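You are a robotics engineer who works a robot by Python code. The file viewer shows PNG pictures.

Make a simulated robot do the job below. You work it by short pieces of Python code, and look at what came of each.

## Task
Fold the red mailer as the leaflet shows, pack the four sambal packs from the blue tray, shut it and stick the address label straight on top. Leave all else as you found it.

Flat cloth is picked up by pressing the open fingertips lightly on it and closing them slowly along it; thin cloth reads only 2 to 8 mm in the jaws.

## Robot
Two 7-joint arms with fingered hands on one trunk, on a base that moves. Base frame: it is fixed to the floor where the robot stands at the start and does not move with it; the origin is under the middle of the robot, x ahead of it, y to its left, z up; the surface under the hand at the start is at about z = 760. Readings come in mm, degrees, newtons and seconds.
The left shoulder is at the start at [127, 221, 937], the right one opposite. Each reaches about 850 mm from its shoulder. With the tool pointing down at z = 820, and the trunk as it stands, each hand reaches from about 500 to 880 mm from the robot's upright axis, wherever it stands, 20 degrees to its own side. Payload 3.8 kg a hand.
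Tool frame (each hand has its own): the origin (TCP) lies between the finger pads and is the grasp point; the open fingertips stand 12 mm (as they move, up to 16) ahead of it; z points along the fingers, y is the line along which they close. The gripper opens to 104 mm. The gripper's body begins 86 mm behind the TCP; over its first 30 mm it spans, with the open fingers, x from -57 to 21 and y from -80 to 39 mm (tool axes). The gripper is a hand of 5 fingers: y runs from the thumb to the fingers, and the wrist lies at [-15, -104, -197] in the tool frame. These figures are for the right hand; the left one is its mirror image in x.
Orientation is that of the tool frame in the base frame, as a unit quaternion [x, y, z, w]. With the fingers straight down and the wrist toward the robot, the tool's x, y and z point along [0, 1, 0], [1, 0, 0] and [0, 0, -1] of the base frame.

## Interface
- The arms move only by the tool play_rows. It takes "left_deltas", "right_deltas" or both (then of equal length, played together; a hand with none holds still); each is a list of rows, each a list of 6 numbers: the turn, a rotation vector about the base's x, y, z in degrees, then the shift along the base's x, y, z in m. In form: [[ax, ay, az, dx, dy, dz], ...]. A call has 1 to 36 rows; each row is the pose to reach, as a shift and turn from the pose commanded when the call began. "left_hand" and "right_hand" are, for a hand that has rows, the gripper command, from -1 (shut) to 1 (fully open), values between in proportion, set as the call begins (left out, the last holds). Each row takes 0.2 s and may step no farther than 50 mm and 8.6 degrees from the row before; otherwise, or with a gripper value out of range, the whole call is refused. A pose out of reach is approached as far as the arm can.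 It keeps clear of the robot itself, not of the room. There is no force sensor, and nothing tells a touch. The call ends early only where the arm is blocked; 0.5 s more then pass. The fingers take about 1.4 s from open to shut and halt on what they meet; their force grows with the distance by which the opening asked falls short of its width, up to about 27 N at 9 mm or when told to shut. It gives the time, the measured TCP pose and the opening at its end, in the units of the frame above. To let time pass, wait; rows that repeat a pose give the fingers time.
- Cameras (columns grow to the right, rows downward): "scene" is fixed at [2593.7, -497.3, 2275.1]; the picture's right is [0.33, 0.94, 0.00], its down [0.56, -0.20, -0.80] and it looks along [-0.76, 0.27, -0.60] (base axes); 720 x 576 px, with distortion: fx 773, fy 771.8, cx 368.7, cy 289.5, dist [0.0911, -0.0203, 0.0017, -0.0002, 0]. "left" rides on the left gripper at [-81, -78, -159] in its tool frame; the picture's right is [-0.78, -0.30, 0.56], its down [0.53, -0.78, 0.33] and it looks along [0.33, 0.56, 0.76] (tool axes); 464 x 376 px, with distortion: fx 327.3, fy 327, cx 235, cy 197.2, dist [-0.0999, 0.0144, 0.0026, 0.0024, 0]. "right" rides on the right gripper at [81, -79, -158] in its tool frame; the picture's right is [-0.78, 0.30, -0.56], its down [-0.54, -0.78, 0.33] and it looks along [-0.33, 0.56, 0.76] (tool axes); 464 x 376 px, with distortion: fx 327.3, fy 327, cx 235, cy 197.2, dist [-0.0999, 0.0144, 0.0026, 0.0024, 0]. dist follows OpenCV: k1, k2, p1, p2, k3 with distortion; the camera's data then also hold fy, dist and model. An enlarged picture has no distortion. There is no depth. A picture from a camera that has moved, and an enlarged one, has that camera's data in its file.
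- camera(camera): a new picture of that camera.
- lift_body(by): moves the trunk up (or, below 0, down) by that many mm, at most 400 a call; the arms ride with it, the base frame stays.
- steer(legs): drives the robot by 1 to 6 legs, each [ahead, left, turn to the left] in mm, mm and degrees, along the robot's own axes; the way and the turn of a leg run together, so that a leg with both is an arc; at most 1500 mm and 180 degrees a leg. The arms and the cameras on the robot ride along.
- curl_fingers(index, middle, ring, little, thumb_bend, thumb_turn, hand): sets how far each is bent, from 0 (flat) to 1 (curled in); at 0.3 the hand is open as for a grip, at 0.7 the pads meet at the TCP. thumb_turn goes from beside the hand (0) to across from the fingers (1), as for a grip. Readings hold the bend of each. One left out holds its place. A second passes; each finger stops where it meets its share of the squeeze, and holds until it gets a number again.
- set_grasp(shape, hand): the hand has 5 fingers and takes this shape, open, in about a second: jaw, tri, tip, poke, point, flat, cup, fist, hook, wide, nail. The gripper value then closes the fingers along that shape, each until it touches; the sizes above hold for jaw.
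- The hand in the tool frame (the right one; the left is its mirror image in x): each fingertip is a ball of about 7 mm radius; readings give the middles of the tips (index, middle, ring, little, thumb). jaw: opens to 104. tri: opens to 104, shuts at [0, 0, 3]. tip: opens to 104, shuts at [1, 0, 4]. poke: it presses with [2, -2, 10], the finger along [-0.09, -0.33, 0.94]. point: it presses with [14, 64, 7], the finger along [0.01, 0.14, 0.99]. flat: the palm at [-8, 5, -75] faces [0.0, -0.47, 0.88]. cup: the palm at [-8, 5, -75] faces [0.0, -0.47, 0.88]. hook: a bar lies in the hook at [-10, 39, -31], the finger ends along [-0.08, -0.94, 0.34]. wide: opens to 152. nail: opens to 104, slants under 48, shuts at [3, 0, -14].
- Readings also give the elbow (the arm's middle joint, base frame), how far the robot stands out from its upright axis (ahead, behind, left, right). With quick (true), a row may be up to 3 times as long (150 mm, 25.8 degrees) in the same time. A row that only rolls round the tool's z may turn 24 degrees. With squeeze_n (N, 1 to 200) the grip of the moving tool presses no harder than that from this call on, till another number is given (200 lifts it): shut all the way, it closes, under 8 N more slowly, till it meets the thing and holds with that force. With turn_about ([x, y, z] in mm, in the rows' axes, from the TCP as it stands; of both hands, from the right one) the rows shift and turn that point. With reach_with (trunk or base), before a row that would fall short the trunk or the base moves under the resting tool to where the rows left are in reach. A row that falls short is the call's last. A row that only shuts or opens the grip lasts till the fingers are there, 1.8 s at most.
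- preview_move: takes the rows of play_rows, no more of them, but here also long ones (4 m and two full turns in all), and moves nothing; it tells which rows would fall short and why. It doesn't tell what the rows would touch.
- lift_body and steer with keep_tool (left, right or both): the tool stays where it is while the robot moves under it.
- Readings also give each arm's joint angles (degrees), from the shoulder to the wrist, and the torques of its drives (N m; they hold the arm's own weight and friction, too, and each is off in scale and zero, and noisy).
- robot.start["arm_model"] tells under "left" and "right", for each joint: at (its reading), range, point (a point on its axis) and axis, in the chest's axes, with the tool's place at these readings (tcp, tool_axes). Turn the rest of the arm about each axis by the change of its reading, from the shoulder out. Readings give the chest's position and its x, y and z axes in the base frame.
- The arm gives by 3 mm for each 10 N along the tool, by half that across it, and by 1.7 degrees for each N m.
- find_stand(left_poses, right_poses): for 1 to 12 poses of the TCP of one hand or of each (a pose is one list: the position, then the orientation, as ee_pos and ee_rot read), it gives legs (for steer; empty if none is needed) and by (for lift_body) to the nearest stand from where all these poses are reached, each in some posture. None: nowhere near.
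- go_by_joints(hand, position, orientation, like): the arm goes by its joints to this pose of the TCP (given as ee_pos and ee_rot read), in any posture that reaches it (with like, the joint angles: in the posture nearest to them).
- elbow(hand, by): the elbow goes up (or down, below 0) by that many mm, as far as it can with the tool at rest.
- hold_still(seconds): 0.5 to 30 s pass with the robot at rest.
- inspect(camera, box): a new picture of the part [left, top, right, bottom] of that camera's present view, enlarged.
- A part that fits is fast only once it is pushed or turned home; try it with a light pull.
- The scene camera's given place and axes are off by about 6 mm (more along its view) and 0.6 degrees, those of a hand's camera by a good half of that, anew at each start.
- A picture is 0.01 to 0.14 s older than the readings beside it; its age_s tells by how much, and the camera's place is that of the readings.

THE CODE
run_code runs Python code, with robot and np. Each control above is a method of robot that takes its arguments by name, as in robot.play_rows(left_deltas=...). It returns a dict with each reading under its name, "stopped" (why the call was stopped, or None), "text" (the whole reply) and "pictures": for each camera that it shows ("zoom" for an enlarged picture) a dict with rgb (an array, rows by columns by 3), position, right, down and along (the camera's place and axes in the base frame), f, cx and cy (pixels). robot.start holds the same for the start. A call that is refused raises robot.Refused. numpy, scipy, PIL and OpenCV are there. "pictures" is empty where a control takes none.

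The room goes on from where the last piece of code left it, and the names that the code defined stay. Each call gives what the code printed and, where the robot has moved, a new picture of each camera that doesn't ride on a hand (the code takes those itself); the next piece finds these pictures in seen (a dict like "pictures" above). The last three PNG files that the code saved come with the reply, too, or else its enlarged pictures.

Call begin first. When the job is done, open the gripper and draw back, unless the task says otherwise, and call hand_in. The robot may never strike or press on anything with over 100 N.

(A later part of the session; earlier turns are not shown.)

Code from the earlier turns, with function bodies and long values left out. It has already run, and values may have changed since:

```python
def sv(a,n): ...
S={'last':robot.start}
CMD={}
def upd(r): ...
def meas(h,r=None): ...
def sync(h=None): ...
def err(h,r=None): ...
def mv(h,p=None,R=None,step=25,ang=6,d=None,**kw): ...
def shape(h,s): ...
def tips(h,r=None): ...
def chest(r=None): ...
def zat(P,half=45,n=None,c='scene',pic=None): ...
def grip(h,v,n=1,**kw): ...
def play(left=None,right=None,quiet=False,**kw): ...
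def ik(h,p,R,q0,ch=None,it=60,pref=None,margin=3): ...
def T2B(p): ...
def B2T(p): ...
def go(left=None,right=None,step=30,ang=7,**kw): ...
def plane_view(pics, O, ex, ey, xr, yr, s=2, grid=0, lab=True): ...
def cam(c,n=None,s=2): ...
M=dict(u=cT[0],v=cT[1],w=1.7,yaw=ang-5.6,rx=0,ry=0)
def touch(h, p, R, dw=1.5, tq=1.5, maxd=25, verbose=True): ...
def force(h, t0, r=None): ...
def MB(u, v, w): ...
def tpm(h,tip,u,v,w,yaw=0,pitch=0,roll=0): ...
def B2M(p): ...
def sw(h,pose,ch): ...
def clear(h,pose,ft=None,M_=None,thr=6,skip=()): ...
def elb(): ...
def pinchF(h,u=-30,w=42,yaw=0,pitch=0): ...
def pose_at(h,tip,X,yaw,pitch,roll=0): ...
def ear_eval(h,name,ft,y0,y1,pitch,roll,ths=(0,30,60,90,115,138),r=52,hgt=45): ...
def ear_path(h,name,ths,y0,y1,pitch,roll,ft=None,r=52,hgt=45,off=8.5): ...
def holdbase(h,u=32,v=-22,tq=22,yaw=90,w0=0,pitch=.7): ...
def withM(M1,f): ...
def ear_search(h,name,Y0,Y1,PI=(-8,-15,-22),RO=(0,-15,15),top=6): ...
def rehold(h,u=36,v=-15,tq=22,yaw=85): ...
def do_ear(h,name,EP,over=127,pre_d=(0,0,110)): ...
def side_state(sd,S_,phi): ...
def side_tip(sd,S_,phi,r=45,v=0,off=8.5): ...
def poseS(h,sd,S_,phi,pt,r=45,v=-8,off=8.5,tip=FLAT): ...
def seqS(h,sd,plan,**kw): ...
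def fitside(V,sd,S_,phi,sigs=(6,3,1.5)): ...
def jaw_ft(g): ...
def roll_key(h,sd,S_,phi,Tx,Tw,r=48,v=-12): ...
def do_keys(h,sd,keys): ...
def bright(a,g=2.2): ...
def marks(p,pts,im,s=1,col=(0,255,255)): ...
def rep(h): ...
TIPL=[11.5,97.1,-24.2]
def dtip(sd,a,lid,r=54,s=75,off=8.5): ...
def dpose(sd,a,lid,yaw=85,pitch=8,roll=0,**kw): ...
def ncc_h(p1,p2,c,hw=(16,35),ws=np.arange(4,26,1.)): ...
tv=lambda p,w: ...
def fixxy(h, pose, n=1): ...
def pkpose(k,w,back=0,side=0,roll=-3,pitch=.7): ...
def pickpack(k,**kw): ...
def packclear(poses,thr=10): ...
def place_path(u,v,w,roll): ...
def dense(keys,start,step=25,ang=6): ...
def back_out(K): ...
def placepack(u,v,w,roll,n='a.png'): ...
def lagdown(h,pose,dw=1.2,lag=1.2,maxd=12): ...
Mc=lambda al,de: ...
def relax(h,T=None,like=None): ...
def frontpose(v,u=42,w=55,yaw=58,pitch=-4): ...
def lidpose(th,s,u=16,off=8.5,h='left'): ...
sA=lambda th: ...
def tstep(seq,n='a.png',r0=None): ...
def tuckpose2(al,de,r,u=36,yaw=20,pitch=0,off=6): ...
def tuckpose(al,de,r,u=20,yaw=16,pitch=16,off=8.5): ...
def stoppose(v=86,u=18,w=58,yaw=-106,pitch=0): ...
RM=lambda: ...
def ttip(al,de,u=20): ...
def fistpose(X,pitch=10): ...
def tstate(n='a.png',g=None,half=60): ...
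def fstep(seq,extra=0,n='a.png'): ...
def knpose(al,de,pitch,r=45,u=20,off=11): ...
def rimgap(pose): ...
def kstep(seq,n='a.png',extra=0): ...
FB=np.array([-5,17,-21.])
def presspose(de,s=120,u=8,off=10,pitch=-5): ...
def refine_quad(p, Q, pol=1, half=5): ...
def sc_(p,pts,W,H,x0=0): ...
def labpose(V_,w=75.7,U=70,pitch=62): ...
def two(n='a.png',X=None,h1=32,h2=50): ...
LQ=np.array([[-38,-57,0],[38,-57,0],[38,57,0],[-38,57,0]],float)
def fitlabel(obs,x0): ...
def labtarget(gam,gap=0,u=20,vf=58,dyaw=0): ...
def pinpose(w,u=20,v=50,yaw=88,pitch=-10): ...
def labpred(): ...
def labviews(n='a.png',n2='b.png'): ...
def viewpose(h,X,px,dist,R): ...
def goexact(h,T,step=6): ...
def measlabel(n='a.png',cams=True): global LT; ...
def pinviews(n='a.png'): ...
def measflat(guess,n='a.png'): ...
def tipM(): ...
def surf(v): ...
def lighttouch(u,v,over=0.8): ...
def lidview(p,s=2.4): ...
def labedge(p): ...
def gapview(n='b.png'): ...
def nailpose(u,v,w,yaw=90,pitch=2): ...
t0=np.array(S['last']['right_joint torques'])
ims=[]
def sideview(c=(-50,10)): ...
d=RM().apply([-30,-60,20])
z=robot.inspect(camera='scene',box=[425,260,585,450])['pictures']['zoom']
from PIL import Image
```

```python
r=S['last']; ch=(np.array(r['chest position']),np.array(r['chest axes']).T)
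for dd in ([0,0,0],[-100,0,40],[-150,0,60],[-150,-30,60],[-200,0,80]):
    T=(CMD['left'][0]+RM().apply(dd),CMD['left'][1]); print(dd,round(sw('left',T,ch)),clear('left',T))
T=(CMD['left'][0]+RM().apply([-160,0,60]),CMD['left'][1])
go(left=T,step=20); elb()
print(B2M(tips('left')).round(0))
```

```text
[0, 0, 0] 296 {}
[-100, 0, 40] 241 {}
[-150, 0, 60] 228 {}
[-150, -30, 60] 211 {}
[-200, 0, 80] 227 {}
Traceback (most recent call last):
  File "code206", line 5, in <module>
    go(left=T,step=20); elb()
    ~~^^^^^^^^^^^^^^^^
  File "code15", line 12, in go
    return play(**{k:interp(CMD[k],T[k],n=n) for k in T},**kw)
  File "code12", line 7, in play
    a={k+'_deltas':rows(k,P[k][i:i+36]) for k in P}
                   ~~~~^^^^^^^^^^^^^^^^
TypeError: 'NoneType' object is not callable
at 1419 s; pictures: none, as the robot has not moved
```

```python
def rows(h,poses):
    p0,R0=CMD[h]
    return [list(map(float,np.r_[np.degrees((R*R0.inv()).as_rotvec()),(np.array(p)-p0)/1000])) for p,R in poses]
r=S['last']; ch=chest()
for dd in ([0,0,0],[-60,40,0],[-150,60,20],[-200,60,20],[-200,100,20],[-250,60,20],[-120,60,0]):
    T=(CMD['left'][0]+RM().apply(dd),CMD['left'][1]); q,e,pts=ik('left',*T,r['left_joint angles']); print(dd,round(sw('left',T,ch)),clear('left',T),q.round(0),round(e,1),B2T(pts[3]).round(0))
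print(B2T(r['left_elbow']),B2T(r['right_elbow']))
print(LQ, TIPL, FB)
```

```text
[0, 0, 0] 296 {} [ -11.   31.  -40.  135. -107.  -48.  102.] 0.0 [ 149. -413.   81.]
[-60, 40, 0] 301 {} [-10.  38. -29. 134. -98. -45. 109.] 0.2 [ 114. -397.   98.]
[-150, 60, 20] 296 {} [-17.  52. -11. 134. -90. -44. 122.] 0.2 [  55. -396.  155.]
[-200, 60, 20] 307 {} [-27.  62.   1. 132. -89. -49. 134.] 0.0 [  24. -394.  205.]
[-200, 100, 20] 334 {} [-13.  56.  -6. 126. -88. -41. 131.] 0.0 [  42. -375.  167.]
[-250, 60, 20] 325 {} [-41.  68.  15. 128. -91. -51. 145.] 0.0 [   9. -397.  245.]
[-120, 60, 0] 309 {} [-12.  47. -19. 132. -94. -45. 119.] 0.0 [  76. -390.  129.]
[ 149.7 -412.6   84.1] [746.8 -67.6 203.1]
[[-38. -57.   0.]
 [ 38. -57.   0.]
 [ 38.  57.   0.]
 [-38.  57.   0.]] [11.5, 97.1, -24.2] [ -5.  17. -21.]
at 1419 s; pictures: none, as the robot has not moved
```

```python
T=(CMD['left'][0]+RM().apply([-150,60,20]),CMD['left'][1])
go(left=T,step=20); elb()
mv('right',d=[0,0,25],step=15)
shape('right','jaw'); grip('right',-1,6,squeeze_n=6)
print(np.round(S['last']['right_fingertips'],1))
TJ=[-2,2,11]
r=S['last']
for (u,v) in [(16,-14),(-6,-52),(38,-52),(38,24),(-6,24)]:
    T=tpm('right',TJ,u,v,surf(v)+8,90,0); q,e,pts=ik('right',*T,r['right_joint angles']); print((u,v),round(surf(v),1),round(sw('right',T,chest())),q.round(0),round(e,1),clear('right',T))
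```

```text
left [660.3 -86.9 921.5] err [-0.4 -1.3  0.7] [-0.2  0.3 -0.2] q [-18.  52. -10. 135. -90. -44. 121.]
elbows [  57.  -398.1  155.7] [746.8 -67.6 203.1]
right [787.  -27.3 906. ] err [-0.1  0.  -0.4] [-0.1 -0.1  0. ] q [ 76.   8. -50.  79.  76. -82. -32.]
[[  6.2   3.9   3.8]
 [-11.    2.8   2.6]
 [-27.2   4.4   0.4]
 [-42.9  42.7 -13. ]
 [ -0.2  -5.8   1.9]]
(16, -14) 77.6 509 [ 71.  12. -52.  82.  74. -80. -34.] 0.0 {}
(-6, -52) 76.5 485 [ 69.  12. -55.  89.  71. -80. -27.] 0.1 {}
(38, -52) 76.5 465 [ 66.  18. -52.  94.  74. -81. -29.] 0.2 {}
(38, 24) 78.8 536 [ 73.  11. -51.  73.  76. -81. -42.] 0.1 {}
(-6, 24) 78.8 552 [ 76.   4. -53.  66.  74. -79. -41.] 0.1 {}
at 1427 s; pictures: scene
```

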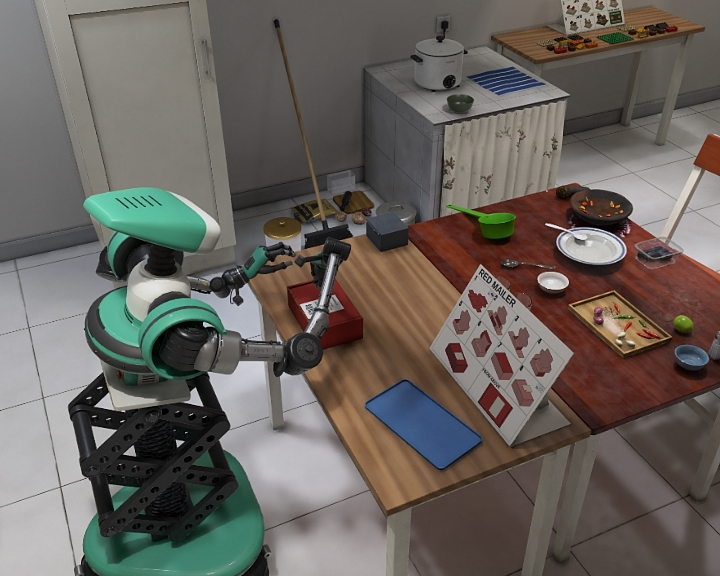

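```python
def presslabel(u,v,F=8,hold=1.0):
    T=tpm('right',TJ,u,v,surf(v)+14,90,0); go(right=T,step=15,quiet=True)
    T=tpm('right',TJ,u,v,surf(v)+4,90,0)
    t0=touch('right',T[0],T[1],dw=1.2,tq=F,maxd=14)
    robot.hold_still(seconds=hold)
    print('tips',B2M(tips('right'))[:,2].round(1))
    mv('right',d=[0,0,8],step=4,quiet=True); mv('right',d=[0,0,14],step=8,quiet=True)
presslabel(16,-14)
```

```text
[(np.float64(91.4), np.float64(1.0), np.float64(0.3)), (np.float64(90.2), np.float64(1.6), np.float64(1.6)), (np.float64(89.0), np.float64(2.6), np.float64(3.9)), (np.float64(87.8), np.float64(3.8), np.float64(5.5)), (np.float64(86.6), np.float64(5.0), np.float64(8.0)), (np.float64(85.4), np.float64(6.1), np.float64(9.7))]
tips [ 85.5  87.3  89.6 103.3  87.4]
at 1434 s; pictures: scene
```

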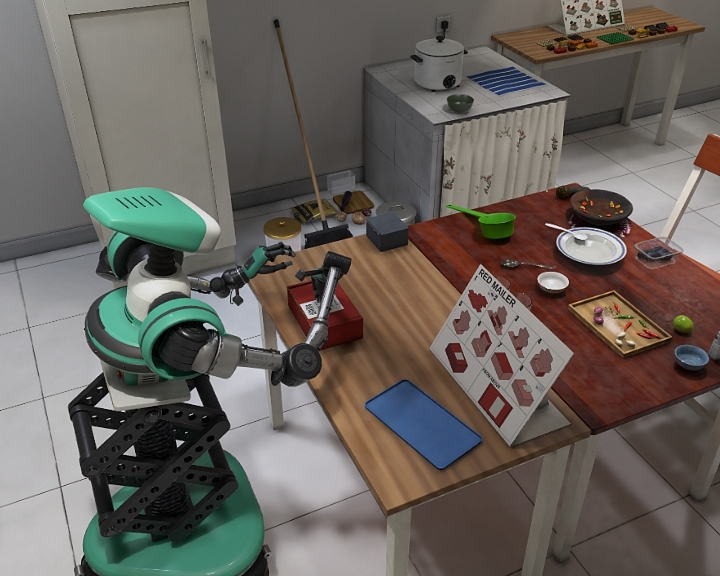

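```python
TJ=[6,4,11]   # index tip is the lowest
for (u,v) in [(-8,-56),(40,-56),(40,28),(-8,28)]:
    presslabel(u,v,F=7,hold=0.6)
go(right=tpm('right',TJ,30,-5,150,90,0),step=15)
print(measflat(np.array([16,-14,0.])))
print(M)
```

```text
[(np.float64(90.1), np.float64(-1.2), np.float64(0.6)), (np.float64(88.9), np.float64(0.5), np.float64(3.0)), (np.float64(87.7), np.float64(1.6), np.float64(6.4)), (np.float64(86.5), np.float64(2.7), np.float64(7.7))]
tips [ 85.9  87.3  89.6 103.3  87.5]
[(np.float64(90.1), np.float64(2.3), np.float64(1.0)), (np.float64(88.9), np.float64(2.8), np.float64(1.8)), (np.float64(87.7), np.float64(3.8), np.float64(5.9)), (np.float64(86.5), np.float64(5.0), np.float64(4.2)), (np.float64(85.3), np.float64(6.1), np.float64(9.5))]
tips [ 86.   87.1  89.4 103.1  88.2]
[(np.float64(92.7), np.float64(-0.5), np.float64(0.5)), (np.float64(91.5), np.float64(1.0), np.float64(2.7)), (np.float64(90.3), np.float64(2.0), np.float64(5.8)), (np.float64(89.1), np.float64(3.2), np.float64(7.6))]
tips [ 87.3  88.9  91.2 104.9  89. ]
[(np.float64(92.7), np.float64(-0.5), np.float64(1.1)), (np.float64(91.5), np.float64(0.6), np.float64(3.5)), (np.float64(90.3), np.float64(1.8), np.float64(4.1)), (np.float64(89.1), np.float64(2.9), np.float64(6.2)), (np.float64(87.9), np.float64(4.0), np.float64(8.9))]
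tips [ 86.7  87.8  90.1 103.8  87.9]
right [821.3 -10.8 920.7] err [-0.   0.4 -0.3] [ 0.1  0.2 -0. ] q [ 77.  11. -49.  79.  78. -86. -34.]
{'u': 405.5, 'v': 141.8, 'yaw': -1.6}
corners [[-21.2, -72.3, 75.8], [55.5, -72.4, 75.8], [55.7, 42.3, 79.3], [-21.0, 42.6, 79.4]] centre [ 17.3 -14.9  77.6] skew -0.11
[ 17.3 -14.9  -0.1]
{'u': 405.4880262591998, 'v': 141.75844313821807, 'w': 1.7, 'yaw': -1.5977152091237243, 'rx': 0, 'ry': 0, 'F': 90.26966956435369, 'B': 89.788269049838, 'lid': 91.97085936813075, 'tuck': 90, 'SR': 90, 'PR': 90.0, 'IR': 90.0, 'EFR': 85.0, 'EBR': 85.0, 'DR': 93.489063740757, 'SL': 90, 'PL': 90.0, 'IL': 90.0, 'EFL': 86.0, 'EBL': 87, 'DL': 89.05730295768836}
at 1460 s; pictures: scene, a.png
```

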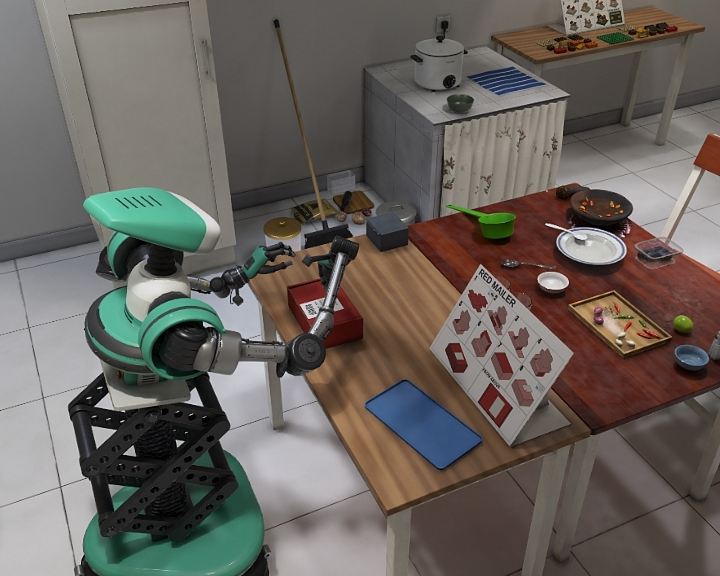

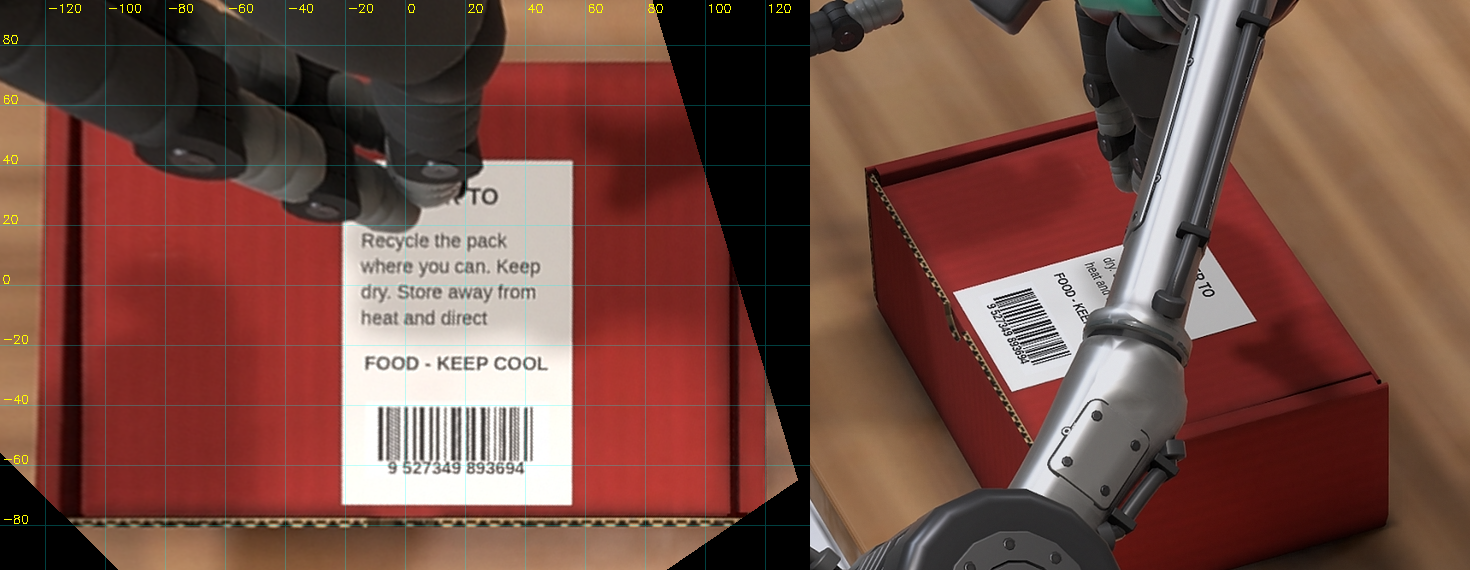

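```python
mv('right',d=[0,0,40],step=15)
shape('right','jaw'); shape('left','jaw')
play(left=[CMD['left']]*4,right=[CMD['right']]*4,left_hand=1,right_hand=1,quiet=True)
print(S['last']['left_gripper_width'],S['last']['right_gripper_width'])
print(clear('left',CMD['left'],thr=40),clear('right',CMD['right'],thr=40))
r=upd(robot.steer(legs=[[-280,0,0]])); sync(); print(r['stopped'],r['robot x, y, heading'])
print(B2T(meas('left')[0]),B2T(meas('right')[0]))
robot.hold_still(seconds=3)
z=zat(T2B(MB(0,0,50)),48); z2=robot.inspect(camera='scene',box=[230,190,610,494])['pictures']['zoom']
Image.fromarray(z['rgb']).save('f1.png'); Image.fromarray(z2['rgb']).save('f2.png')
```

```text
right [821.2 -10.2 960.9] err [-0.1  1.  -0.1] [-0.1  0.1 -0. ] q [ 82.  10. -47.  78.  79. -89. -32.]
97.6 97.2
{'thumb/F': 18.4, 'thumb/lid': 27.5, 'thumb/tuck': 30.5, 'thumb/SL': 16.3, 'thumb/PL': 16.3, 'thumb/IL': 19.1, 'thumb/EFL': 20.2, 'thumb/DL': 28.4} {}
stopped in leg 1: the robot was blocked (the scanner: something stands in the base's way); the commanded pose is now the measured one [969.0, -781.8, 96.2]
[ 273.9 -160.6  161.7] [ 439.6 -103.4  200.8]
at 1473 s; pictures: scene, f1.png, f2.png
```

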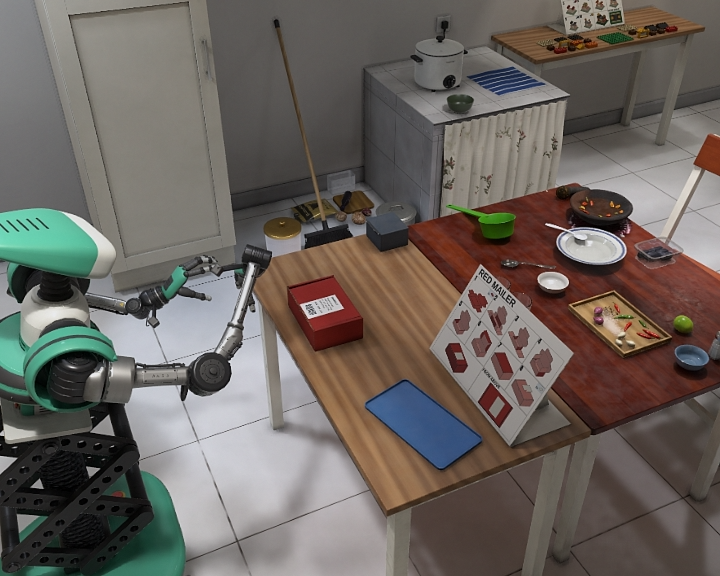

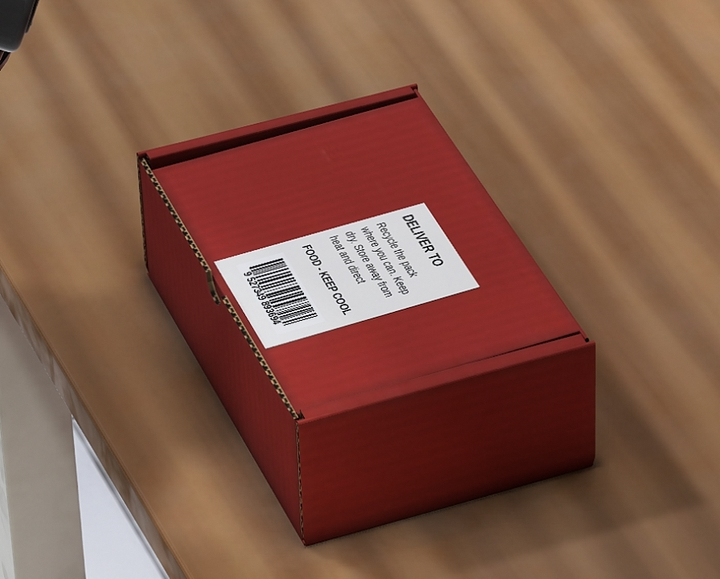

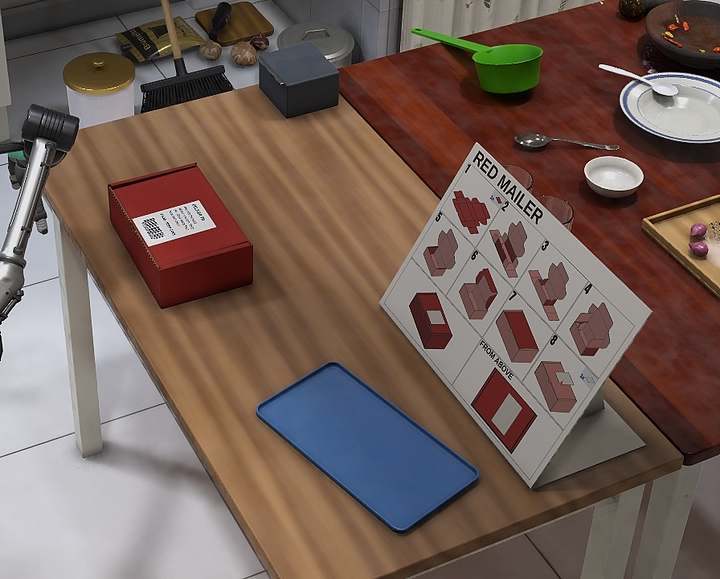

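```python
print(S['last']['text'][:400])
r=upd(robot.steer(legs=[[60,0,0]])); sync(); print(r['stopped'],r['robot x, y, heading'])
print(B2T(meas('left')[0]),B2T(meas('right')[0]),r['left_gripper_width'],r['right_gripper_width'])
print(clear('left',CMD['left'],thr=50),clear('right',CMD['right'],thr=50))
robot.hold_still(seconds=2)
a=robot.start['pictures']['scene']['rgb']; b=robot.camera(camera='scene')['pictures']['scene']['rgb']
Image.fromarray(np.hstack([a,b])).save('cmp.png')
```

```text
time_s: 1469.8
left_ee_pos: [688.7, -328.8, 921.7]
left_ee_rot: [-0.034, 0.795, 0.606, -0.006]
left_gripper_width: 97.6
left_shape: jaw
left_bend: [0.32, 0.3, 0.3, 0.3, 0.33, 0.97]
left_fingertips: [[-5.8, 54.8, 3.5], [10.5, 59.1, 3.5], [28.4, 59.9, -0.2], [43.1, 57.2, -19.3], [-1.5, -58.5, 1.1]]
left_joint angles: [-18.0, 51.6, -9.8, 134.9, -90.1, -43.8, 121.5]
left_joint torques: [2.8, 7.4, 3.17
None [966.3, -726.1, 96.2]
[271.6 -99.6 161.1] [439.6 -43.8 199. ] 97.6 96.6
{} {}
at 1479 s; pictures: scene, cmp.png
```

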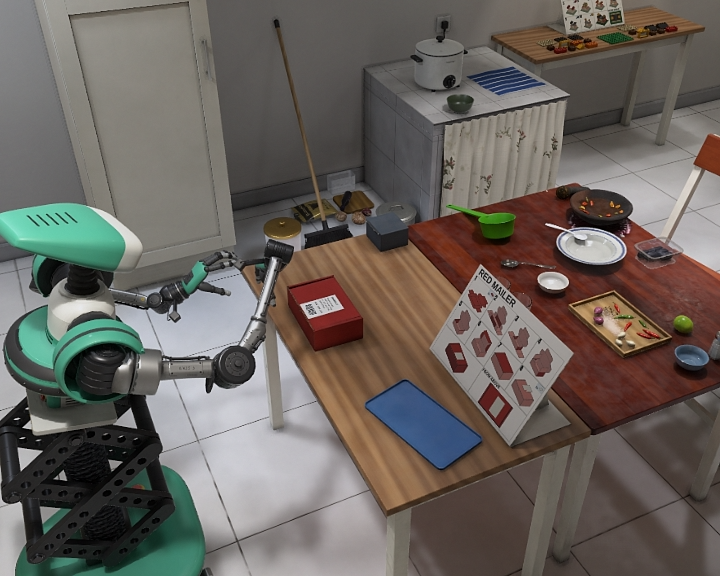

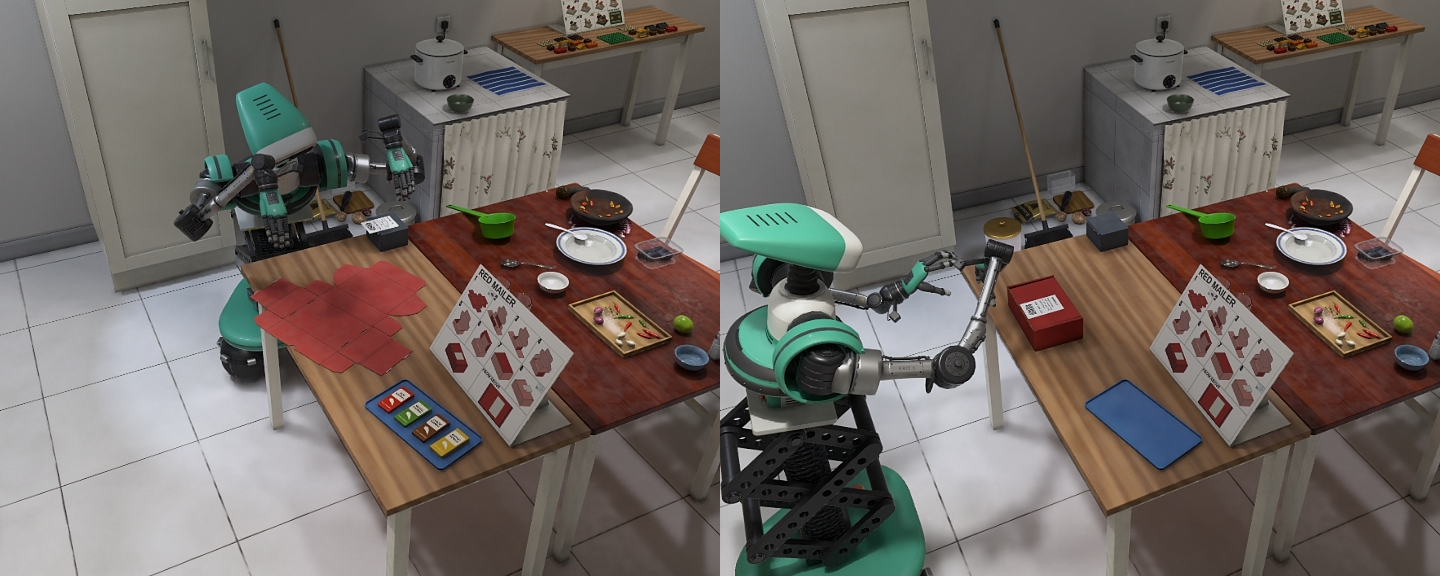

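Request:
hand_in()

```text
Handed in.
```

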